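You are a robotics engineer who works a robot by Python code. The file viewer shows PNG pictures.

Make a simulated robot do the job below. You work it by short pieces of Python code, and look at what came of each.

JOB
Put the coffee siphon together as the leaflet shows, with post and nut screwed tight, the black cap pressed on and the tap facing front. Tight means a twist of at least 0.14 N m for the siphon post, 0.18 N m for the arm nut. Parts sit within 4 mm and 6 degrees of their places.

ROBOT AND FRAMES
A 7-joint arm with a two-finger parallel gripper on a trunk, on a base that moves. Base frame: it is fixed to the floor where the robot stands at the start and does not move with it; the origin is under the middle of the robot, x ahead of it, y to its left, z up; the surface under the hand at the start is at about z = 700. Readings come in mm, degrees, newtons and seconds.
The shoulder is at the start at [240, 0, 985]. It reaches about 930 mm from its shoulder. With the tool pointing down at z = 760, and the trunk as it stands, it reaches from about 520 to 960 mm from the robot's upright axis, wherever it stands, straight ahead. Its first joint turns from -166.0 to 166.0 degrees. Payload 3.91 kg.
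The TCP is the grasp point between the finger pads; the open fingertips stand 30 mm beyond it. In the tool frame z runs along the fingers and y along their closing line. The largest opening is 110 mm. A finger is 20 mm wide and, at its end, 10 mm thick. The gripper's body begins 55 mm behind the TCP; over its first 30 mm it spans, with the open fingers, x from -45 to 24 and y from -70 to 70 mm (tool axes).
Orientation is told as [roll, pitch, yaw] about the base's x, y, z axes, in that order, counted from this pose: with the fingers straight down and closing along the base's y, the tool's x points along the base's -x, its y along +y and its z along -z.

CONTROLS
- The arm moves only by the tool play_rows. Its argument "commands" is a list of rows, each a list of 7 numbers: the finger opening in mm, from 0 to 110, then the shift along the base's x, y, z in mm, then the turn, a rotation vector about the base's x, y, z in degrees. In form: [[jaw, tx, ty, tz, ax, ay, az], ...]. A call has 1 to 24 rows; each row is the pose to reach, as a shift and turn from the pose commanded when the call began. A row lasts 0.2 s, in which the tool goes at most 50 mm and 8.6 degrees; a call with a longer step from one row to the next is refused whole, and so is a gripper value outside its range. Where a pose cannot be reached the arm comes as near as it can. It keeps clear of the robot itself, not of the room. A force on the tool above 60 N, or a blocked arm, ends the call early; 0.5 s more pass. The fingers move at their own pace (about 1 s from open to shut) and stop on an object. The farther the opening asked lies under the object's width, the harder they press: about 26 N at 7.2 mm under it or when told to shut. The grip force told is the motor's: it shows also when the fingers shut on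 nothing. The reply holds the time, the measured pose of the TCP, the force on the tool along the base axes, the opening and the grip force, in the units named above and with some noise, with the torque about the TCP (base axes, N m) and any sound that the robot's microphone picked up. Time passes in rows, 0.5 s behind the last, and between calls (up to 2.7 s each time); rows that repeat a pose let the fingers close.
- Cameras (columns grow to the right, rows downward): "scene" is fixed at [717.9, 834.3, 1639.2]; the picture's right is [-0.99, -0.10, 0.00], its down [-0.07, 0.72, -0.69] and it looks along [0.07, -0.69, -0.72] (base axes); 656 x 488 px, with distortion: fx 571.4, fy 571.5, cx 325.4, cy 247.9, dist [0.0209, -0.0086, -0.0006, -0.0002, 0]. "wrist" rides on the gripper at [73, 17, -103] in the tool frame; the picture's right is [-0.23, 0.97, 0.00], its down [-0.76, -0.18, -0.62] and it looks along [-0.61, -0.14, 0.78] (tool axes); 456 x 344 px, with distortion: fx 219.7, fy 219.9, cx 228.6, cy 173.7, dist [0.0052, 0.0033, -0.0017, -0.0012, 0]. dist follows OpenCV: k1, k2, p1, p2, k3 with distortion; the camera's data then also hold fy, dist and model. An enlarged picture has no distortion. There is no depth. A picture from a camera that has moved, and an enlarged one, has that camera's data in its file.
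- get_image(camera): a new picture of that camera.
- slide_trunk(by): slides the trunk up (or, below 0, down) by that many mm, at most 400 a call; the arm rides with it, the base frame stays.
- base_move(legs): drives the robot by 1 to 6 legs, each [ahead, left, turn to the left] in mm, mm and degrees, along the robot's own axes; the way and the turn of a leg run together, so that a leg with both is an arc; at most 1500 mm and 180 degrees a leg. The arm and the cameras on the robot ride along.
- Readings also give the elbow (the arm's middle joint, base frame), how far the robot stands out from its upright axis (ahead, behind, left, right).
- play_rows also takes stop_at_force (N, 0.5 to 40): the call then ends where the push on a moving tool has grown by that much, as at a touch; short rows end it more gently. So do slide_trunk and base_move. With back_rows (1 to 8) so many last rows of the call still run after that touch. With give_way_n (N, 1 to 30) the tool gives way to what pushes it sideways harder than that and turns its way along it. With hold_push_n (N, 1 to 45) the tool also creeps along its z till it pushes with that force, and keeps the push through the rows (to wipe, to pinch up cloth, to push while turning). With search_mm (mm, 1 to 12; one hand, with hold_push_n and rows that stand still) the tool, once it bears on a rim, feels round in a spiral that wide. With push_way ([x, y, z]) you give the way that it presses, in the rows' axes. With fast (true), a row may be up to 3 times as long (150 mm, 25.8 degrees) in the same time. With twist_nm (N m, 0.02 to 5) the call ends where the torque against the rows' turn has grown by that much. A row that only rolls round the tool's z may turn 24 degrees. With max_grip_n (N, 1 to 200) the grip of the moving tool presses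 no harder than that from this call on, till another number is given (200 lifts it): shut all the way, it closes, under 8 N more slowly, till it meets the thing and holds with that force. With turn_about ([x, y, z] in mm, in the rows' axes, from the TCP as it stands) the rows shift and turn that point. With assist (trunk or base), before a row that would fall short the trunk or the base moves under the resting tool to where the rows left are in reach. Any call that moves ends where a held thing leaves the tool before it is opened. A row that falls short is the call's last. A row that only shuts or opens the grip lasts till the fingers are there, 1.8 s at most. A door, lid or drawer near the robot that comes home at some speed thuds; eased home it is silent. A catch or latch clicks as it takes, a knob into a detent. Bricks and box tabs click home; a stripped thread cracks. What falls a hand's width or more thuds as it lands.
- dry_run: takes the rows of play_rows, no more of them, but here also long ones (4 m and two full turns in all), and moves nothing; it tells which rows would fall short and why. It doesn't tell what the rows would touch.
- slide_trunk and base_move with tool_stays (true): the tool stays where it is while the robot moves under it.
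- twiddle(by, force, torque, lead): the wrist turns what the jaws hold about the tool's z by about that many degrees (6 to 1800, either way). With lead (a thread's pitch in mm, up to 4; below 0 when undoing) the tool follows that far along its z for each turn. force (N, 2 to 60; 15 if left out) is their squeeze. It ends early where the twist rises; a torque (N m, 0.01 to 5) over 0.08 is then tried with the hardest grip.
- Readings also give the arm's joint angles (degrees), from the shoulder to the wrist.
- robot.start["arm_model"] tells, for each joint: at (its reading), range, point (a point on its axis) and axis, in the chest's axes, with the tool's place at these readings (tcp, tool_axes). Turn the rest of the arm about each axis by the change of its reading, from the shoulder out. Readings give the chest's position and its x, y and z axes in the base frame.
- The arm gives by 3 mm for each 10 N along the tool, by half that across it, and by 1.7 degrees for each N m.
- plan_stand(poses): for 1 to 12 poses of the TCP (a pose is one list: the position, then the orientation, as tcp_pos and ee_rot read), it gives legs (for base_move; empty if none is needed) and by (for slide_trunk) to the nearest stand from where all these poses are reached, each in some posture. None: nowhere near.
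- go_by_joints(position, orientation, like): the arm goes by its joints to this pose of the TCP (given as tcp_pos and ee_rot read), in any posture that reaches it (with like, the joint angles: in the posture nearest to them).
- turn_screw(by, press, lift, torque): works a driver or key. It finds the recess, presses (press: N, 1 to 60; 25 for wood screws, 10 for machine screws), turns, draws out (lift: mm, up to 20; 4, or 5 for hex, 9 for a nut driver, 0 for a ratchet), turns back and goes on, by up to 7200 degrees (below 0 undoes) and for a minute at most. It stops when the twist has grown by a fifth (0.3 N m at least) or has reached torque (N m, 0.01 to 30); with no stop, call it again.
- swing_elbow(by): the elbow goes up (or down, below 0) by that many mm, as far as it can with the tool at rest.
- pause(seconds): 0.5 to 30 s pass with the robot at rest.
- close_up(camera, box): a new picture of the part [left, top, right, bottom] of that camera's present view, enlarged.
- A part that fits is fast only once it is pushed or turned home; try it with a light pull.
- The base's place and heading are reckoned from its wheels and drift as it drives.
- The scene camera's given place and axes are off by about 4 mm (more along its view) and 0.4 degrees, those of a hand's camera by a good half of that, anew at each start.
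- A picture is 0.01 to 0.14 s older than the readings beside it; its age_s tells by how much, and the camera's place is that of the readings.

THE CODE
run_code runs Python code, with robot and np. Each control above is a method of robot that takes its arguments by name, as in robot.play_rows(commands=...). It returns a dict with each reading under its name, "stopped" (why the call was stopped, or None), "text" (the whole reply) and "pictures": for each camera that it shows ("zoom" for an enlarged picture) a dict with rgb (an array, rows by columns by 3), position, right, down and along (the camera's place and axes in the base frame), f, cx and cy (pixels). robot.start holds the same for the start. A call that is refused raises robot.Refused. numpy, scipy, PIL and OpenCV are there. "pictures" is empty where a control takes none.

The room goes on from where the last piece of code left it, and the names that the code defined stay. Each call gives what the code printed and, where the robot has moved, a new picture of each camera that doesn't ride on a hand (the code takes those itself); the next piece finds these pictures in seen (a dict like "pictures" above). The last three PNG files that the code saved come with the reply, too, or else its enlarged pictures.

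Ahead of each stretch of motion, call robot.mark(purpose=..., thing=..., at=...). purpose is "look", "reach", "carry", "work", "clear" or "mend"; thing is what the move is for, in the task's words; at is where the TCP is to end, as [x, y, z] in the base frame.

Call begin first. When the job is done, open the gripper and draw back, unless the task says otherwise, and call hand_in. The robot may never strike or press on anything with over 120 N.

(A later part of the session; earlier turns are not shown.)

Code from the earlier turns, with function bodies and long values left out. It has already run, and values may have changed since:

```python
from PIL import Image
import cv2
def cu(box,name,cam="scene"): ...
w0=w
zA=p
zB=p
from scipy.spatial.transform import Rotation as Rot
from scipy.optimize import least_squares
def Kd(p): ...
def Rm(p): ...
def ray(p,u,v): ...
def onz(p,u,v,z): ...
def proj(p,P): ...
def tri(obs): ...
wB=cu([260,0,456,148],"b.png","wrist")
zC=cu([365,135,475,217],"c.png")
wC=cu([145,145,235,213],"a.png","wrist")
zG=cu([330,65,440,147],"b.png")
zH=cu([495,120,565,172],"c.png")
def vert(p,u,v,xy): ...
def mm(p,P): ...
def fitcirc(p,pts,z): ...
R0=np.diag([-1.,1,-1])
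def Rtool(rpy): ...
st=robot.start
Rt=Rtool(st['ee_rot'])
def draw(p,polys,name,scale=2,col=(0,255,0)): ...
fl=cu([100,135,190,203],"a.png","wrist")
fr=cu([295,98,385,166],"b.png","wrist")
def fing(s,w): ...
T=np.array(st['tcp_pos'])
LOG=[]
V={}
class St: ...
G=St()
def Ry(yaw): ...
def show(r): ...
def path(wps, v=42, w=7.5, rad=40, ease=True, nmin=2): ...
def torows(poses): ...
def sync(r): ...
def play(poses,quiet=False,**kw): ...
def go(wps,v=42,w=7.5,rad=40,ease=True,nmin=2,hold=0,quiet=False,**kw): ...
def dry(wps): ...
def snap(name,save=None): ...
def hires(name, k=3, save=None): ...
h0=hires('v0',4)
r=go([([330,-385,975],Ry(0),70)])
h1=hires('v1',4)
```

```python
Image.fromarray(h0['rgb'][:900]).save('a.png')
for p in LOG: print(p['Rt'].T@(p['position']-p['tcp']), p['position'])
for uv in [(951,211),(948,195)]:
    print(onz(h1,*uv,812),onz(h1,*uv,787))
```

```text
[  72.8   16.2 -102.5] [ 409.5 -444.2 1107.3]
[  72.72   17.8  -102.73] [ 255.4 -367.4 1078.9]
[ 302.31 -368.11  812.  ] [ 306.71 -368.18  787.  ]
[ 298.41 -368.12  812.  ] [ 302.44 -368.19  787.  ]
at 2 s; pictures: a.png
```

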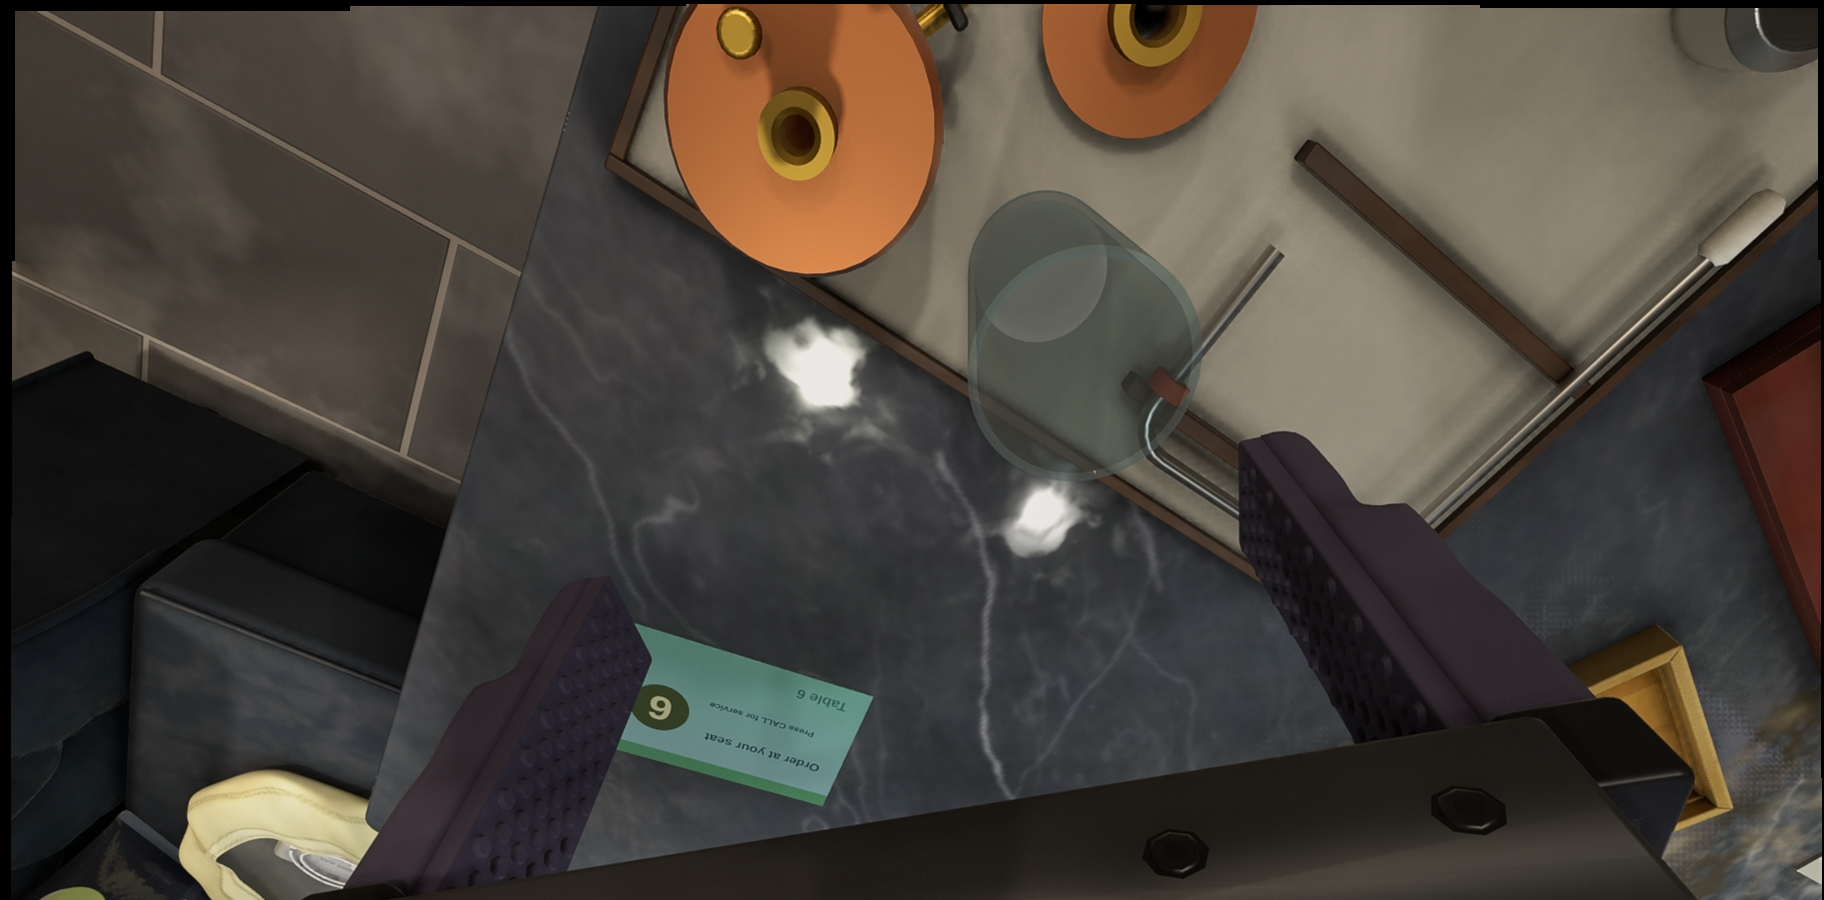

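```python
for n,a,b in [("tray corner",(605,166),(582,567)),("tube tip",(1277,250),(1131,630)),("collar",(1169,386),(1051,716)),("lid hole",(1156,16),(1016,494)),("filter start",(1707,261),(1479,637)),("floor",(453,238),(455,389)),("floor2",(405,456),(412,571)),("board",(1727,390),(1525,706))]:
    print(n,tri([(h0,*a),(h1,*b)]))
r=go([([302,-368,885],Ry(60),56)])
h2=hires('v2',4)
Image.fromarray(h2['rgb'][:1000]).save('a.png')
```

```text
tray corner (array([ 433.19, -577.17,  700.65]), array([0.13, 0.13]))
tube tip (array([ 522.79, -318.77,  713.66]), array([0.66, 0.66]))
collar (array([ 567.96, -365.25,  715.79]), array([0.5, 0.5]))
lid hole (array([ 434.65, -363.19,  717.85]), array([0.38, 0.38]))
filter start (array([ 567.13, -147.52,  714.12]), array([0.16, 0.16]))
floor (array([  501.87, -1017.53,   -23.8 ]), array([1.01, 1.01]))
floor2 (array([  732.47, -1239.41,   -44.96]), array([2.84, 2.84]))
board (array([ 639.39, -103.99,  694.27]), array([1.52, 1.52]))
t 4.1 tcp [301.4, -367.9, 885.4] rot [-0.1, -0.3, 60.2] F [0.5, 0.2, -0.6] M [0.0, -0.01, 0.04] w 56.1 gf 0.1 stopped: None
   j [14.1, 109.1, 81.6, 126.5, 69.8, 85.4, -21.3] elbow [558.7, -117.0, 1106.6] chest [139.5, -0.5, 984.9] base [0.7, -1.3, -0.1]
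   >> ["joints allow a turn about the tool's z of: [200.0, -150.0]"]
at 4 s; pictures: scene, a.png
```

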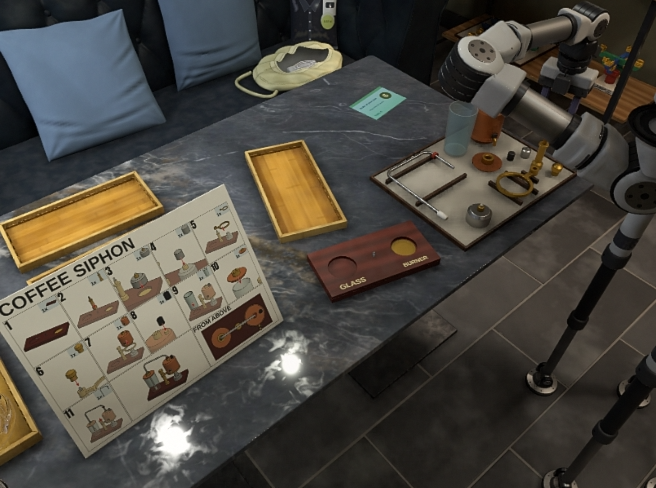

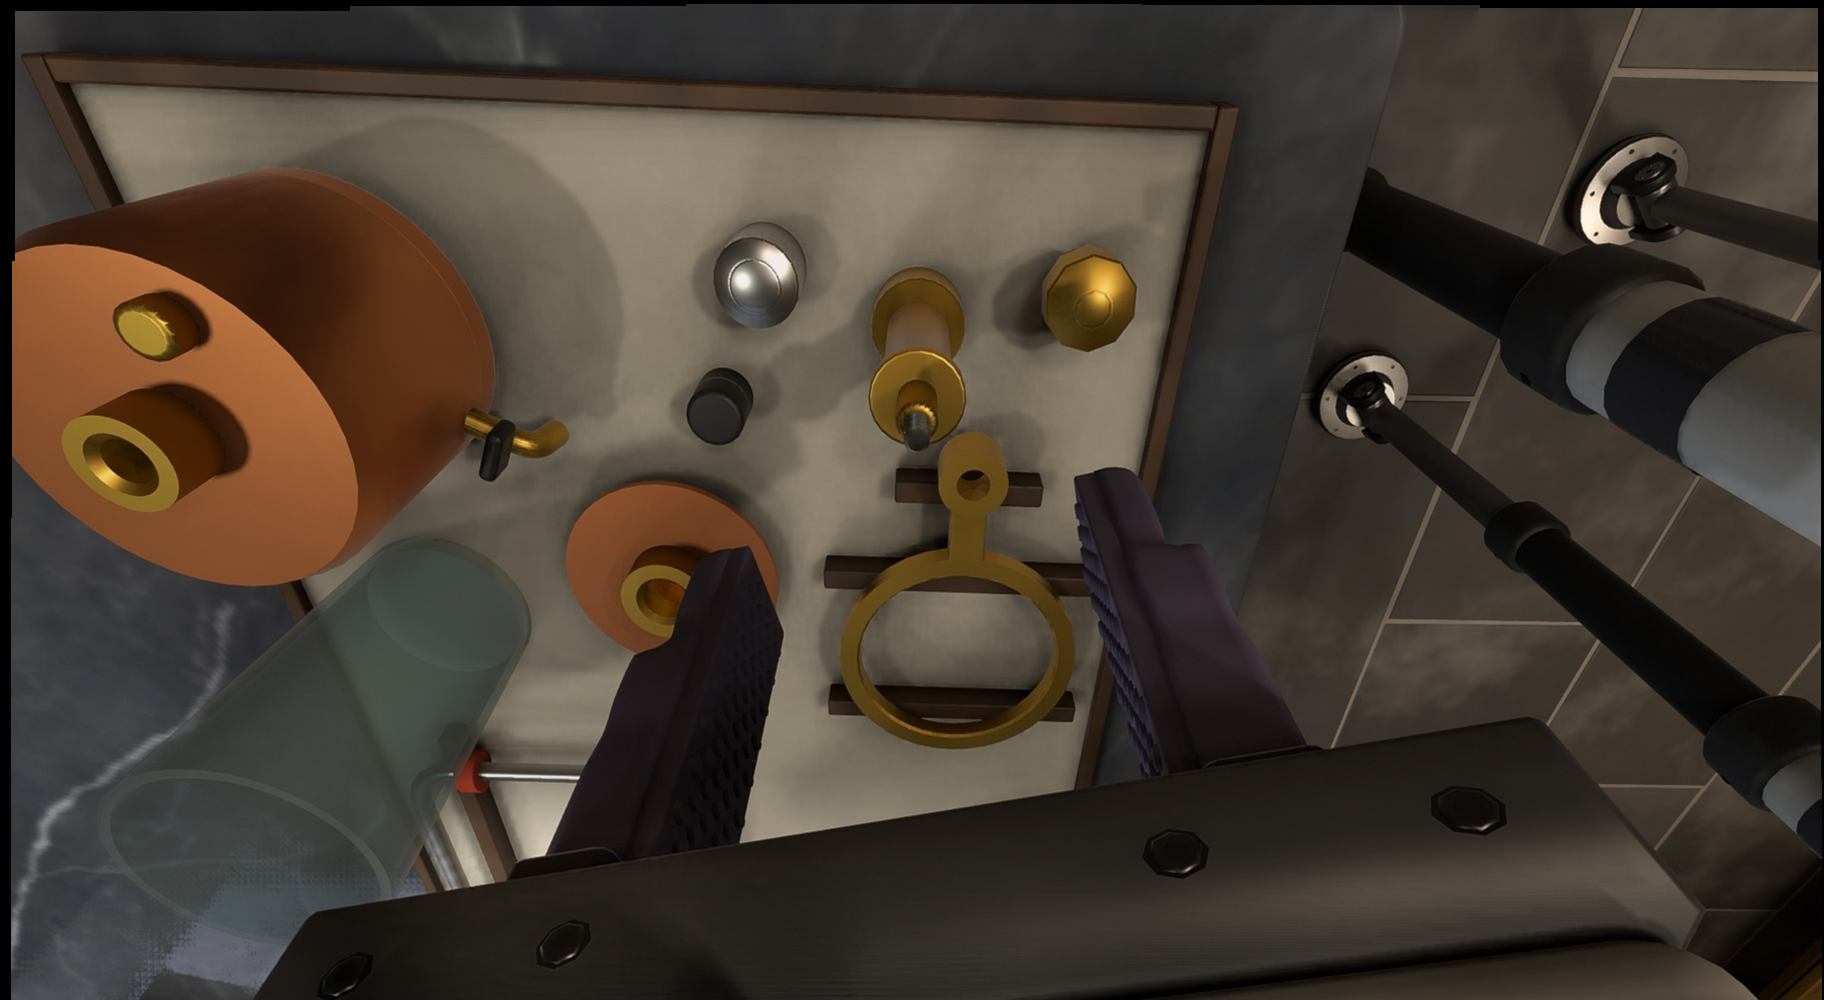

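```python
OB={
"post top":[(h1,951,212),(h2,917,440)],
"collar":[(h1,948.5,195),(h2,917.5,397),(zH,457,226)],
"hub":[(h1,1077,192),(h2,973,484),(zA,386,258)],
"cap":[(h1,916,361),(h2,716,412),(zH,157,309)],
"snuff":[(h1,850,271),(h2,755,287),(zH,300,268)],
"neck":[(h0,797,134),(h2,120,461)],
"filler":[(h0,738,33),(h2,143,331)],
"lid":[(h0,1156,16),(h1,1016,494),(h2,662,600),(zB,346,397)],
"tray corner":[(h0,605,166),(h1,582,567),(h2,22,54)],
"red":[(h0,1169,386),(h1,1051,716),(h2,473,772),(zC,417,121)],
}
for n,o in OB.items():
    ww=[a for a in o if a[0]['position'][2]<1500]
    print(n,*tri(ww), "| with scene",*tri(o))
print(h2['Rt'].T@(h2['position']-h2['tcp']))
```

```text
post top [ 302.57 -367.76  804.61] [1.33 1.33] | with scene [ 302.57 -367.76  804.61] [1.33 1.33]
collar [ 302.45 -367.67  779.12] [1.34 1.34] | with scene [ 300.77 -370.18  793.59] [2.23 3.19 2.83]
hub [ 318.83 -324.73  735.4 ] [1.12 1.12] | with scene [ 316.89 -328.94  749.72] [2.15 3.01 2.91]
cap [ 365.08 -391.64  722.34] [1.96 1.96] | with scene [ 360.75 -393.56  741.8 ] [2.27 5.43 6.14]
snuff [ 325.27 -407.21  733.97] [1.47 1.47] | with scene [ 323.48 -407.86  749.43] [1.79 3.97 4.54]
neck [ 432.87 -484.05  803.02] [1.36 1.36] | with scene [ 432.87 -484.05  803.02] [1.36 1.36]
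filler [ 406.58 -493.81  794.2 ] [1.56 1.56] | with scene [ 406.58 -493.81  794.2 ] [1.56 1.56]
lid [ 434.33 -362.    717.54] [1.47 1.03 2.39] | with scene [ 426.14 -366.79  741.79] [7.03 4.65 7.87 6.94]
tray corner [ 433.79 -577.4   697.12] [1.11 1.57 2.38] | with scene [ 433.79 -577.4   697.12] [1.11 1.57 2.38]
red [ 569.34 -363.47  712.17] [1.5  2.05 3.1 ] | with scene [ 556.43 -367.91  732.99] [4.29 3.74 9.43 9.17]
[  72.16   17.08 -100.81]
at 4 s; pictures: none, as the robot has not moved
```

```python
from scipy.ndimage import map_coordinates, gaussian_filter
def circ(c,r,n=73,a0=0,a1=360):
    a=np.radians(np.linspace(a0,a1,n)); return np.c_[c[0]+r*np.cos(a),c[1]+r*np.sin(a),np.full(n,c[2])]
def onzs(p,uv,z):
    K,d=Kd(p); x=cv2.undistortPoints(np.array(uv,float).reshape(-1,1,2),K,d)[:,0]
    r=np.c_[x,np.ones(len(x))]@Rm(p).T; o=np.array(p['position'],float)
    return o+r*((z-o[2])/r[:,2])[:,None]
def fitc(p,c,r,s=8,arc=(0,360),fixr=False,thr=.6,seed=0,n=160,rtol=None):
    if '_f' not in p or p['_f'].shape!=p['rgb'].shape or p.get('_id')!=id(p['rgb']):
        p['_f']=gaussian_filter(np.sqrt(p['rgb'].astype(float))*16,(.8,.8,0));p['_id']=id(p['rgb'])
    im=p['_f'];c=np.array(c,float)
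    P=circ(c,r,n,*arc);uv=proj(p,P);uv2=proj(p,circ(c,r*1.01,n,*arc))
    t=np.gradient(uv,axis=0);nr=np.c_[t[:,1],-t[:,0]];nr/=np.linalg.norm(nr,axis=1)[:,None]
    ds=np.arange(-s-1,s+1.01,.5);E=[];I=[];W=[]
    for i in range(n):
        q=uv[i]+ds[:,None]*nr[i]
        if q.min()<14 or q[:,0].max()>im.shape[1]-8 or q[:,1].max()>im.shape[0]-4: continue
        pr=np.stack([map_coordinates(im[...,k],[q[:,1],q[:,0]],order=1) for k in range(3)],1)
        g=np.linalg.norm(np.gradient(pr,axis=0),axis=1)*2
        for k in range(2,len(g)-2):
            if g[k]>g[k-1] and g[k]>=g[k+1] and g[k]>max(2.0,.3*g.max()):
                d=.5*(g[k-1]-g[k+1])/(g[k-1]-2*g[k]+g[k+1]);E.append(uv[i]+(ds[k]+d*.5)*nr[i]);I.append(i);W.append(g[k])
    E=np.array(E);I=np.array(I);W=np.array(W);X=onzs(p,E,c[2])[:,:2]
    px=np.linalg.norm(c-p['position'])/p['f']*((c-p['position'])@Rm(p)[:,2]/np.linalg.norm(c-p['position']))
    rng=np.random.default_rng(seed);best=(-1,None)
    if rtol is None: rtol=s*px
    for it in range(1500):
        k=rng.choice(len(X),3,replace=False);A=np.c_[2*X[k]-2*c[:2],np.ones(3)]
        try: q=np.linalg.solve(A,((X[k]-c[:2])**2).sum(1))
        except: continue
        rr=np.sqrt(max(q[2]+q[0]**2+q[1]**2,0));cc=q[:2]+c[:2]
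        if abs(rr-r)>rtol or np.linalg.norm(q[:2])>1.5*s*px: continue
        e=np.abs(np.linalg.norm(X-cc,axis=1)-rr)<thr*px
        sc=np.sqrt(np.minimum(W[e],15)).sum()
        if sc>best[0]: best=(sc,(cc,rr))
    cc,rr=best[1]
    for it in range(3):
        e=np.abs(np.linalg.norm(X-cc,axis=1)-rr)<1.5*thr*px
        if fixr: q=least_squares(lambda q:np.linalg.norm(X[e]-q,axis=1)-r,cc).x;cc=q;rr=r
        else: q=least_squares(lambda q:np.linalg.norm(X[e]-q[:2],axis=1)-q[2],[*cc,rr]).x;cc,rr=q[:2],q[2]
    C=np.r_[cc,c[2]]
    return dict(c=C,r=rr,n=len(set(I[e]))/n,E=E[e],uv=proj(p,C)[0],p=p)
def tile(fs,name,size=300,cols=5,marg=1.35):
    ts=[]
    for f in fs:
        p=f['p'];uv=proj(p,circ(f['c'],f['r']));m=(uv.max(0)+uv.min(0))/2;h=(uv.max(0)-uv.min(0)).max()/2*marg+5
        s=size/(2*h);M=np.array([[s,0,size/2-s*m[0]],[0,s,size/2-s*m[1]]])
        im=cv2.warpAffine(p['rgb'],M,(size,size),flags=cv2.INTER_CUBIC)
        im=(255*(im/255.)**.7).astype(np.uint8)
        for e in f['E'][::2]: cv2.circle(im,tuple(np.round((M@[*e,1])*16).astype(int).tolist()),14,(0,255,0),-1,cv2.LINE_AA,4)
        cv2.drawMarker(im,tuple(np.round(M@[*f['uv'],1]).astype(int).tolist()),(255,0,0),cv2.MARKER_CROSS,8,1)
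        cv2.putText(im,f.get('name',''),(3,14),0,.5,(255,255,255),1);ts.append(im)
    while len(ts)%cols: ts.append(np.zeros_like(ts[0]))
    Image.fromarray(np.vstack([np.hstack(ts[i:i+cols]) for i in range(0,len(ts),cols)])).save(name)
FIT=[]
def add(name,p,uv,z,r,**kw):
    f=fitc(p,onz(p,*uv,z),r,**kw);f['name']=name;FIT.append(f);print(name,p.get('name','scene'),f['c'],round(f['r'],2),round(f['n'],2));return f
add('collar',h1,(948.5,195),782,12.3,s=5);add('collar',h2,(917.5,397),782,12.3,s=5);add('collar',zH,(457,226),787,13,s=5)
add('hub',h1,(1077,192),735,12,s=5);add('hub',h2,(973,484),735,12,s=5);add('hub',zA,(386,258),748,11.5,s=5)
add('neck',h0,(797,134),803,12,s=5);add('neck',h2,(120,461),803,12,s=5)
add('btop',h0,(803,113),793,44,s=14);add('btop',h2,(155,400),793,44,s=25)
add('boss',h0,(1156,16),718,16,s=5);add('boss',h1,(1016,494),718,16,s=5);add('boss',h2,(662,600),718,16,s=6);add('boss',zB,(346,397),740,15,s=5)
add('lid',h0,(1151,10),708,38,s=16);add('lid',h1,(1013,478),708,38,s=10);add('lid',h2,(674,570),708,38,s=12);add('lid',zB,(341,426),728,37,s=8)
add('ring',h1,(1231,300),725,47,s=10);add('ring',h2,(958,655),725,47,s=10);add('ring',zA,(267,346),738,46,s=8)
add('glass',h0,(1085,367),833,35,s=12);add('glass',h2,(245,862),833,35,s=16);add('glass',zB,(202,109),850,34,s=8)
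tile(FIT,'a.png',cols=6)
```

```text
collar v1 [ 303.31 -368.24  782.  ] 11.16 0.98
collar v2 [ 300.77 -367.92  782.  ] 11.48 0.78
collar scene [ 299.03 -383.3   787.  ] 12.02 0.72
hub v1 [ 320.59 -325.1   735.  ] 10.89 0.81
hub v2 [ 318.05 -324.07  735.  ] 10.77 0.61
hub scene [ 318.41 -333.31  748.  ] 10.98 0.76
neck v0 [ 433.05 -485.92  803.  ] 11.24 0.82
neck v2 [ 433.88 -482.21  803.  ] 11.24 0.67
btop v0 [ 432.74 -485.11  793.  ] 40.0 0.5
btop v2 [ 428.09 -480.07  793.  ] 39.41 0.44
boss v0 [ 432.24 -363.7   718.  ] 16.71 0.41
boss v1 [ 435.09 -363.31  718.  ] 15.39 1.0
boss v2 [ 433.35 -358.88  718.  ] 15.36 0.66
boss scene [ 425.75 -379.18  740.  ] 15.05 0.79
lid v0 [ 433.48 -363.81  708.  ] 38.26 0.49
lid v1 [ 433.07 -363.37  708.  ] 38.39 1.0
lid v2 [ 430.49 -359.88  708.  ] 38.09 0.63
lid scene [ 426.51 -376.92  728.  ] 37.84 0.64
ring v1 [ 373.64 -272.17  725.  ] 43.64 0.56
ring v2 [ 370.6  -271.03  725.  ] 43.23 0.47
ring scene [ 370.64 -283.03  738.  ] 44.04 0.84
glass v0 [ 510.01 -414.7   833.  ] 35.86 0.92
glass v2 [ 501.45 -410.61  833.  ] 32.03 0.58
glass scene [ 503.72 -423.13  850.  ] 35.96 0.77
at 4 s; pictures: a.png
```

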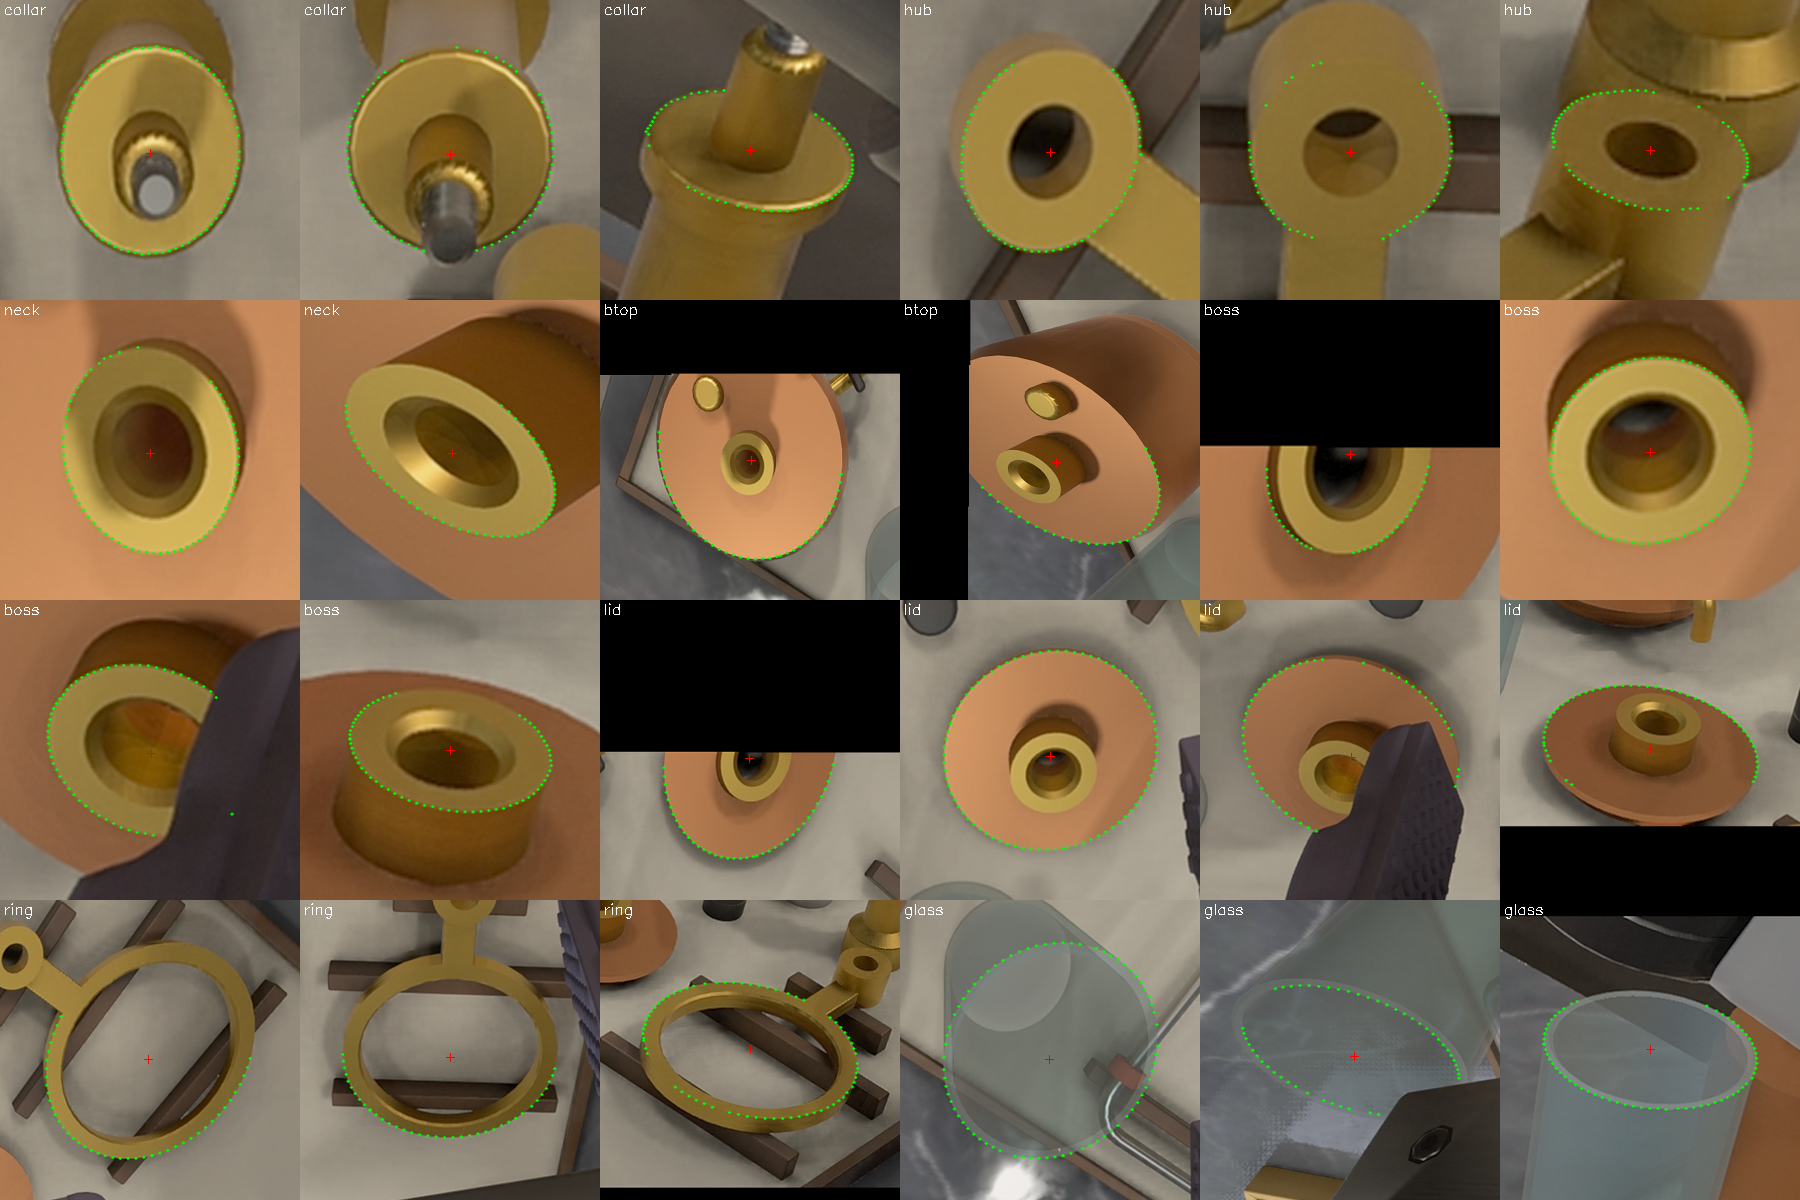

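```python
def crops(items,name,half=30,sc=8,cols=3,gamma=.6):
    ts=[]
    for p,u,v in items:
        u=int(u);v=int(v)
        M=np.array([[sc,0,sc*(half-u)],[0,sc,sc*(half-v)]],float)
        im=cv2.warpAffine(p['rgb'],M,(2*half*sc,2*half*sc),flags=cv2.INTER_CUBIC);im=(255*(im/255.)**gamma).astype(np.uint8)
        step=10 if half<=50 else 20 if half<=110 else 50
        for x in range((u-half)//step*step+step,u+half,step):
            X=(x-u+half)*sc;cv2.line(im,(X,0),(X,8),(0,255,0),1);cv2.putText(im,str(x),(X-14,20),0,.36,(0,255,0),1)
            for y in range((v-half)//step*step+step,v+half,step): cv2.circle(im,(X,(y-v+half)*sc),1,(0,255,0),-1)
        for y in range((v-half)//step*step+step,v+half,step):
            Y=(y-v+half)*sc;cv2.line(im,(0,Y),(8,Y),(0,255,0),1);cv2.putText(im,str(y),(10,Y+4),0,.36,(0,255,0),1)
        ts.append(im)
    while len(ts)%cols: ts.append(np.zeros_like(ts[0]))
    Image.fromarray(np.vstack([np.hstack(ts[i:i+cols]) for i in range(0,len(ts),cols)])).save(name)
crops([(h0,620,620),(h1,720,600),(h2,755,595),(h0,1250,490),(h1,1130,515),(h2,1090,525)],'a.png',half=70,sc=4)
```

```text
at 4 s; pictures: a.png
```

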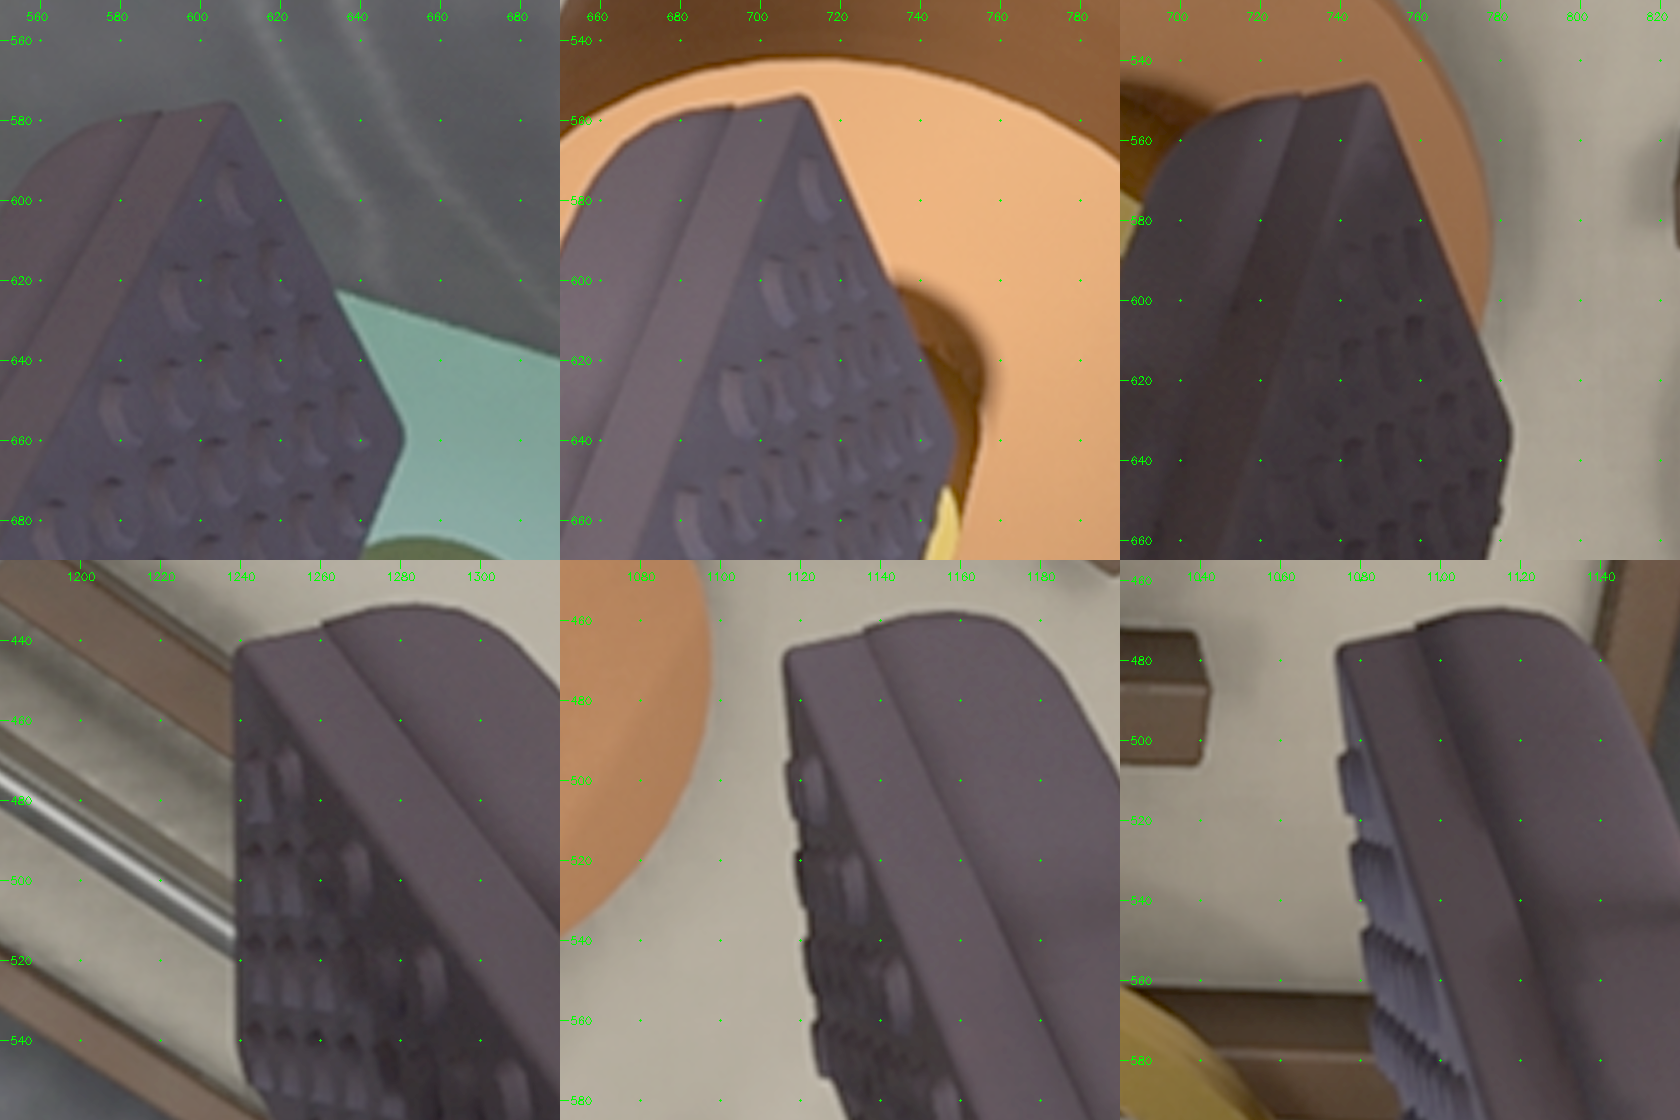

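```python
tn=np.array([72.7,17.0,-102.7]); Rcn=R0.T@Rm(w0)
def toolpose(p):
    q=p.get('raw',p);Rt=Rm(q)@Rcn.T; return np.array(q['position'])-Rt@tn,Rt
FING=[(h0,110,-1,1,(608.5,574.5)),(h0,110,-1,-1,(652,659)),(h0,110,1,1,(1238.5,441.5)),(h0,110,1,-1,(1239,546)),
(h1,70,-1,1,(711.5,553)),(h1,70,-1,-1,(749.5,638.5)),(h1,70,1,1,(1115.5,467.5)),
(h2,56,-1,1,(748.5,545)),(h2,56,-1,-1,(783.5,632)),(h2,56,1,1,(1074,477))]
FIT[22]['name']='glassin'
FIT=[f for i,f in enumerate(FIT) if i not in (8,10)]
PTS={"tray corner":[(h0,605,166),(h1,582,567),(h2,22,54)],"tube tip":[(h0,1277,250),(h1,1131,630),(zC,528,195)],
"fil":[(h0,1707,261),(h1,1479,637),(zC,436,460)],"ptop":[(h1,951,212),(h2,917,440)],"filler":[(h0,738,33),(h2,143,331)],
"cardA":[(wC,369,147),(zG,276,325)],"cardB":[(wC,306,285),(zG,114,248)],"block":[(zC,603,230),(wB,154,84)],
"cap":[(h1,916,361),(h2,716,412),(zH,157,309)],"snuff":[(h1,850,271),(h2,755,287),(zH,300,268)],"floor":[(h0,453,238),(h1,455,389)]}
GROUP={'collar':'post','ptop':'post','neck':'boiler','btop':'boiler','boss':'lid','lid':'lid','glass':'glass','glassin':'glass'}
def isscene(p): return p['position'][2]>1500
def vkey(p): return tuple(np.round(p.get('raw',p)['position'],1))
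CAL=dict(dt=np.zeros(3),dr=np.zeros(3),st=np.zeros(3),sr=np.zeros(3),views={})
def cor(p,c=None,useview=True):
    c=c or CAL; raw=p.get('raw',p); q=dict(p); q['raw']={k:raw[k] for k in('position','right','down','along')}
    if isscene(raw):
        R=Rm(raw);pos=np.array(raw['position'])+R@c['st'];R=R@Rot.from_rotvec(np.radians(c['sr'])).as_matrix()
    else:
        T,Rt=toolpose(raw);pos=T+Rt@(tn+c['dt']);R=Rt@Rot.from_rotvec(np.radians(c['dr'])).as_matrix()@Rcn
        v=c['views'].get(vkey(raw)) if useview else None
        if v is not None: pos=pos+v[:3];R=Rot.from_rotvec(np.radians(v[3:])).as_matrix()@R
    q.update(position=pos,right=R[:,0],down=R[:,1],along=R[:,2]);return q
def pxs(p,X): return ((np.array(X)-p['position'])@Rm(p)[:,2])/p['f']
def BA(sv=.25,sa=.03,verbose=True):
    idx={};x0=[]
    def par(k,v):
        if k not in idx: idx[k]=slice(len(x0),len(x0)+len(v));x0.extend(v)
    par('dt',CAL['dt']);par('dr',CAL['dr']);par('st',CAL['st']);par('sr',CAL['sr']);par('fing',[9,-1.5,30])
    for f in FIT:
        par(('xy',GROUP.get(f['name'],f['name'])),f['c'][:2]);par(('z',ZG.get(f['name'],f['name'])),f['c'][2:]);par(('r',f['name']),[f['r']])
        if not isscene(f['p']): par(('v',vkey(f['p'])),np.zeros(6))
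    for n,o in PTS.items():
        X=tri([(cor(a[0]),a[1],a[2]) for a in o])[0];par(('xy',GROUP.get(n,n)),X[:2]);par(('z',ZG.get(n,n)),X[2:])
        for a in o:
            if not isscene(a[0]): par(('v',vkey(a[0])),np.zeros(6))
    def cal(x): return dict(dt=x[idx['dt']],dr=x[idx['dr']],st=x[idx['st']],sr=x[idx['sr']],views={k[1]:x[s] for k,s in idx.items() if k[0]=='v'})
    def res(x,rep=False):
        c=cal(x);out=[c['dt']/2.3,c['dr']/.25,c['st']/[4,4,8],c['sr']/.4]
        for v in c['views'].values(): out.append(v/np.array([sv]*3+[sa]*3))
        a,b,zc=x[idx['fing']];out.append([(zc-30)/1.5])
        for p,w,s,e,uv in FING:
            q=cor(p,c,False);T,Rt=toolpose(p);d=(proj(q,T+Rt@[e*a,s*(w/2+b),zc])[0]-uv);out.append(d/.8)
            if rep: print('fing',w,s,e,d)
        for f in FIT:
            q=cor(f['p'],c);n=f['name'];xy=x[idx[('xy',GROUP.get(n,n))]];z=x[idx[('z',ZG.get(n,n))]][0];r=x[idx[('r',n)]][0]
            E=f['E'][::max(1,len(f['E'])//20)];X=onzs(q,E,z);d=(np.linalg.norm(X[:,:2]-xy,axis=1)-r)
            out.append(d/pxs(q,[*xy,z])/(.35*np.sqrt(len(E))))
            if rep: print(n,f['p'].get('name','scene'),'rms mm',np.sqrt((d**2).mean()).round(2))
        for n,o in PTS.items():
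            X=np.r_[x[idx[('xy',GROUP.get(n,n))]],x[idx[('z',ZG.get(n,n))]]]
            for p,u,v in o:
                d=proj(cor(p,c),X)[0]-[u,v];out.append(d/1.3)
                if rep: print(n,p.get('name','z'),d)
            if n.startswith('floor'): out.append([X[2]/2])
        return np.concatenate([np.ravel(o) for o in out])
    s=least_squares(res,np.array(x0,float),loss='soft_l1',f_scale=1.5,x_scale='jac')
    x=s.x;CAL.update(cal(x));sd=np.sqrt(np.diag(np.linalg.pinv(s.jac.T@s.jac)))
    if verbose: res(x,True)
    print('cost',s.cost)
    for k,sl in idx.items(): print(k,x[sl],'+-',sd[sl])
    return {k:x[sl] for k,sl in idx.items()}
ZG={'glassin':'glass','cardB':'cardA'}
B=BA()
```

```text
fing 110 -1 1 [0.02 0.23]
fing 110 -1 -1 [ 0.1  -0.41]
fing 110 1 1 [0.01 0.06]
fing 110 1 -1 [ 0.08 -1.73]
fing 70 -1 1 [ 0.21 -0.08]
fing 70 -1 -1 [-0.63  1.25]
fing 70 1 1 [-0.08  0.08]
fing 56 -1 1 [0.24 0.09]
fing 56 -1 -1 [0.03 1.  ]
fing 56 1 1 [-0.51 -0.56]
collar v1 rms mm 0.41
collar v2 rms mm 0.2
collar scene rms mm 0.1
hub v1 rms mm 0.1
hub v2 rms mm 0.09
hub scene rms mm 0.11
neck v0 rms mm 0.06
neck v2 rms mm 0.04
btop v2 rms mm 0.05
boss v1 rms mm 0.12
boss v2 rms mm 0.08
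boss scene rms mm 0.08
lid v0 rms mm 0.07
lid v1 rms mm 0.2
lid v2 rms mm 0.05
lid scene rms mm 0.14
ring v1 rms mm 0.07
ring v2 rms mm 0.11
ring scene rms mm 0.11
glass v0 rms mm 0.08
glassin v2 rms mm 0.09
glass scene rms mm 0.11
tray corner v0 [0.25 0.05]
tray corner v1 [ 0.26 -0.67]
tray corner v2 [-0.32  0.03]
tube tip v0 [0.99 0.24]
tube tip v1 [-1.35 -0.31]
tube tip z [-0.04  0.02]
fil v0 [ 0.13 -0.38]
fil v1 [-0.25  0.34]
fil z [-0.18  0.04]
ptop v1 [-0.63 -0.02]
ptop v2 [-0.26  0.04]
filler v0 [-1.17  0.1 ]
filler v2 [0.37 0.43]
cardA z [ 0.3  -0.28]
cardA z [-0.1  -0.63]
cardB z [-0.07 -0.65]
cardB z [-0.42 -0.11]
block z [0.17 0.06]
block z [-0.01  0.25]
cap v1 [-1.18 -0.24]
cap v2 [-1.18  1.38]
cap z [0.93 0.95]
snuff v1 [-0.12  0.42]
snuff v2 [ 0.46 -0.16]
snuff z [-0.1  -0.06]
floor v0 [ 0.44 -0.34]
floor v1 [-0.48  0.4 ]
cost 36.038740397167814
dt [ 4.36  1.16 -5.05] +- [0.34 0.28 1.64]
dr [ 0.3   0.12 -0.09] +- [0.08 0.08 0.07]
st [ -2.96   8.69 -12.62] +- [2.99 3.66 3.87]
sr [-0.53 -0.1  -0.2 ] +- [0.13 0.12 0.1 ]
fing [ 9.69  0.85 30.94] +- [0.08 0.15 1.59]
('xy', 'post') [ 300.82 -368.92] +- [0.37 0.32]
('z', 'collar') [775.01] +- [1.78]
('r', 'collar') [11.99] +- [0.07]
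('v', (np.float64(255.4), np.float64(-367.4), np.float64(1078.9))) [ 0.39 -0.19 -0.03 -0.02 -0.01 -0.01] +- [0.31 0.25 0.23 0.03 0.03 0.03]
('v', (np.float64(250.3), np.float64(-422.4), np.float64(985.8))) [-0.32 -0.11  0.09 -0.01  0.   -0.01] +- [0.3  0.23 0.24 0.03 0.03 0.03]
('xy', 'hub') [ 317.67 -324.97] +- [0.4  0.43]
('z', 'hub') [730.95] +- [1.8]
('r', 'hub') [11.11] +- [0.08]
('xy', 'boiler') [ 427.71 -485.1 ] +- [0.44 0.33]
('z', 'neck') [812.31] +- [1.73]
('r', 'neck') [11.1] +- [0.07]
('v', (np.float64(409.5), np.float64(-444.2), np.float64(1107.3))) [-0.03  0.35 -0.05  0.04  0.01  0.01] +- [0.24 0.3  0.24 0.04 0.03 0.03]
('z', 'btop') [796.3] +- [1.75]
('r', 'btop') [40.21] +- [0.14]
('xy', 'lid') [ 428.09 -364.15] +- [0.47 0.42]
('z', 'boss') [727.32] +- [1.81]
('r', 'boss') [15.14] +- [0.09]
('z', 'lid') [713.09] +- [1.83]
('r', 'lid') [38.19] +- [0.12]
('xy', 'ring') [ 371.06 -271.49] +- [0.47 0.56]
('z', 'ring') [723.08] +- [1.79]
('r', 'ring') [44.24] +- [0.15]
('xy', 'glass') [ 506.14 -413.92] +- [0.54 0.35]
('z', 'glass') [834.33] +- [1.73]
('r', 'glass') [36.24] +- [0.12]
('r', 'glassin') [33.15] +- [0.12]
('xy', 'tray corner') [ 428.01 -577.  ] +- [0.72 0.7 ]
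('z', 'tray corner') [707.6] +- [2.13]
('xy', 'tube tip') [ 516.57 -319.78] +- [0.7 0.7]
('z', 'tube tip') [720.07] +- [1.89]
('xy', 'fil') [ 560.05 -149.78] +- [0.82 1.  ]
('z', 'fil') [720.23] +- [1.85]
('z', 'ptop') [800.99] +- [1.88]
('xy', 'filler') [ 401.21 -494.87] +- [0.49 0.4 ]
('z', 'filler') [803.59] +- [1.81]
('xy', 'cardA') [ 721.58 -545.08] +- [1.26 0.98]
('z', 'cardA') [696.67] +- [2.12]
('xy', 'cardB') [ 804.14 -601.72] +- [1.51 1.16]
('xy', 'block') [ 484.34 -308.36] +- [0.72 0.88]
('z', 'block') [713.12] +- [1.96]
('xy', 'cap') [ 363.79 -394.38] +- [0.49 0.5 ]
('z', 'cap') [721.71] +- [1.89]
('xy', 'snuff') [ 324.6  -410.24] +- [0.44 0.41]
('z', 'snuff') [727.38] +- [1.89]
('xy', 'floor') [  493.96 -1012.84] +- [1.86 2.62]
('z', 'floor') [-0.12] +- [1.98]
at 4 s; pictures: none, as the robot has not moved
```

```python
import inspect
RK={'collar':12,'hub':11,'neck':11,'btop':40,'boss':15,'lid':38,'ring':44,'glass':36,'glassin':33}
def BA(sv=.25,sa=.03,verbose=False):
    idx={};x0=[]
    def par(k,v):
        if k not in idx: idx[k]=slice(len(x0),len(x0)+len(v));x0.extend(v)
    par('dt',CAL['dt']);par('dr',CAL['dr']);par('st',CAL['st']);par('sr',CAL['sr']);par('fing',[9.7,.8,30])
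    for f in FIT:
        par(('xy',GROUP.get(f['name'],f['name'])),f['c'][:2]);par(('z',ZG.get(f['name'],f['name'])),f['c'][2:]);par(('r',f['name']),[f['r']])
        if not isscene(f['p']): par(('v',vkey(f['p'])),np.zeros(6))
    for n,o in PTS.items():
        X=tri([(cor(a[0]),a[1],a[2]) for a in o])[0];par(('xy',GROUP.get(n,n)),X[:2]);par(('z',ZG.get(n,n)),X[2:])
        for a in o:
            if not isscene(a[0]): par(('v',vkey(a[0])),np.zeros(6))
    def cal(x): return dict(dt=x[idx['dt']],dr=x[idx['dr']],st=x[idx['st']],sr=x[idx['sr']],views={k[1]:x[s] for k,s in idx.items() if k[0]=='v'})
    def res(x,rep=False):
        c=cal(x);out=[(Rcn.T@c['dt'])/[2.3,2.3,6],c['dr']/.25,c['st']/[4,4,10],c['sr']/.4]
        for v in c['views'].values(): out.append(v/np.array([sv]*3+[sa]*3))
        a,b,zc=x[idx['fing']];out.append([(zc-30)/.5])
        for k,sl in idx.items():
            if k[0]=='r' and k[1] in RK: out.append((x[sl]-RK[k[1]]-.04)/.08)
        for p,w,s,e,uv in FING:
            q=cor(p,c,False);T,Rt=toolpose(p);d=(proj(q,T+Rt@[e*a,s*(w/2+b),zc])[0]-uv);out.append(d/.8)
        for f in FIT:
            q=cor(f['p'],c);n=f['name'];xy=x[idx[('xy',GROUP.get(n,n))]];z=x[idx[('z',ZG.get(n,n))]][0];r=x[idx[('r',n)]][0]
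            E=f['E'][::max(1,len(f['E'])//20)];X=onzs(q,E,z);d=(np.linalg.norm(X[:,:2]-xy,axis=1)-r)
            out.append(d/pxs(q,[*xy,z])/(.35*np.sqrt(len(E))))
            if rep: print(n,f['p'].get('name','scene'),'rms mm',np.sqrt((d**2).mean()).round(2))
        for n,o in PTS.items():
            X=np.r_[x[idx[('xy',GROUP.get(n,n))]],x[idx[('z',ZG.get(n,n))]]]
            for p,u,v in o:
                d=proj(cor(p,c),X)[0]-[u,v];out.append(d/1.3)
                if rep: print(n,p.get('name','z'),d)
            if n.startswith('floor'): out.append([X[2]/2])
        return np.concatenate([np.ravel(o) for o in out])
    s=least_squares(res,np.array(x0,float),loss='soft_l1',f_scale=1.5,x_scale='jac',max_nfev=40)
    x=s.x;CAL.update(cal(x));sd=np.sqrt(np.diag(np.linalg.pinv(s.jac.T@s.jac)))
    if verbose: res(x,True)
    print('cost',s.cost)
    print('; '.join(f"{(k if k[0]!='v' else 'view')} {x[sl]}" for k,sl in idx.items()))
    print('sd dt',sd[idx['dt']],sd[idx['dr']])
    return {k:x[sl] for k,sl in idx.items()}
B=BA()
def rpy(R): return Rot.from_matrix(R@R0.T).as_euler('xyz',degrees=True)
def where(syncit=True):
    p=robot.get_image(camera="wrist")["pictures"]["wrist"];T,Rt=toolpose(p)
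    print("cam-derived tcp",T,"rpy",rpy(Rt),"| minus cmd",T-G.p,np.degrees(Rot.from_matrix(Rt@G.R.T).as_rotvec()))
    if syncit: G.p,G.R=T,Rt
    return T,Rt
where()
xy=B[('xy','post')]
r=go([([*xy,850],Ry(60),50),([*xy,786],Ry(60),44)],v=30)
where(False)
h3=hires('v3',4)
c3=cor(h3)
im=draw(c3,[circ([*xy,B[('z','collar')][0]],12),np.array([[*xy,B[('z','ptop')][0]]])],None,1)
Image.fromarray(im[:1000]).save('a.png')
```

```text
cost 35.02013231616448
dt [ 4.39  1.26 -6.15]; dr [ 0.33  0.14 -0.08]; st [-1.73  6.28 -9.34]; sr [-0.53 -0.08 -0.19]; fing [ 9.7   0.9  30.01]; ('xy', 'post') [ 300.76 -369.15]; ('z', 'collar') [776.9]; ('r', 'collar') [11.98]; view [ 0.6  -0.31 -0.03 -0.02 -0.02 -0.01]; view [-0.19 -0.06  0.2  -0.   -0.   -0.  ]; ('xy', 'hub') [ 317.58 -325.34]; ('z', 'hub') [732.96]; ('r', 'hub') [11.06]; ('xy', 'boiler') [ 427.3  -484.95]; ('z', 'neck') [814.12]; ('r', 'neck') [11.06]; view [-0.17  0.43 -0.15  0.04  0.02  0.01]; ('z', 'btop') [798.18]; ('r', 'btop') [40.06]; ('xy', 'lid') [ 427.66 -364.43]; ('z', 'boss') [729.36]; ('r', 'boss') [15.06]; ('z', 'lid') [715.18]; ('r', 'lid') [38.06]; ('xy', 'ring') [ 370.83 -272.05]; ('z', 'ring') [725.11]; ('r', 'ring') [44.06]; ('xy', 'glass') [ 505.49 -413.98]; ('z', 'glass') [836.08]; ('r', 'glass') [36.08]; ('r', 'glassin') [33.05]; ('xy', 'tray corner') [ 427.54 -576.62]; ('z', 'tray corner') [709.87]; ('xy', 'tube tip') [ 515.87 -320.19]; ('z', 'tube tip') [722.13]; ('xy', 'fil') [ 559.23 -150.75]; ('z', 'fil') [722.24]; ('z', 'ptop') [802.78]; ('xy', 'filler') [ 400.88 -494.72]; ('z', 'filler') [805.41]; ('xy', 'cardA') [ 720.18 -544.82]; ('z', 'cardA') [698.85]; ('xy', 'cardB') [ 802.47 -601.28]; ('xy', 'block') [ 483.74 -308.81]; ('z', 'block') [715.21]; ('xy', 'cap') [ 363.55 -394.56]; ('z', 'cap') [723.76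]; ('xy', 'snuff') [ 324.47 -410.36]; ('z', 'snuff') [729.42]; ('xy', 'floor') [  493.54 -1014.09]; ('z', 'floor') [0.]
sd dt [0.34 0.26 0.67] [0.07 0.07 0.07]
cam-derived tcp [ 301.31 -367.55  883.28] rpy [-0.05 -0.13 60.27] | minus cmd [-0.69  0.45 -1.72] [ 0.09 -0.11  0.27]
t 5.9 tcp [301.4, -369.2, 787.5] rot [0.1, 0.4, 59.6] F [-0.1, -0.5, -0.6] M [0.03, -0.01, 0.02] w 48.2 gf 0.0 stopped: None
   j [16.3, 103.2, 95.0, 129.2, 82.9, 77.4, -23.9] elbow [565.1, -131.6, 1064.4] chest [139.6, -0.6, 984.8] base [0.7, -1.3, -0.1]
   >> ["joints allow a turn about the tool's z of: [190.0, -150.0]"]
cam-derived tcp [ 300.28 -369.23  787.84] rpy [ 0.1   0.5  59.77] | minus cmd [-0.48 -0.08  1.84] [-0.38  0.33 -0.23]
at 6 s; pictures: scene, a.png
```

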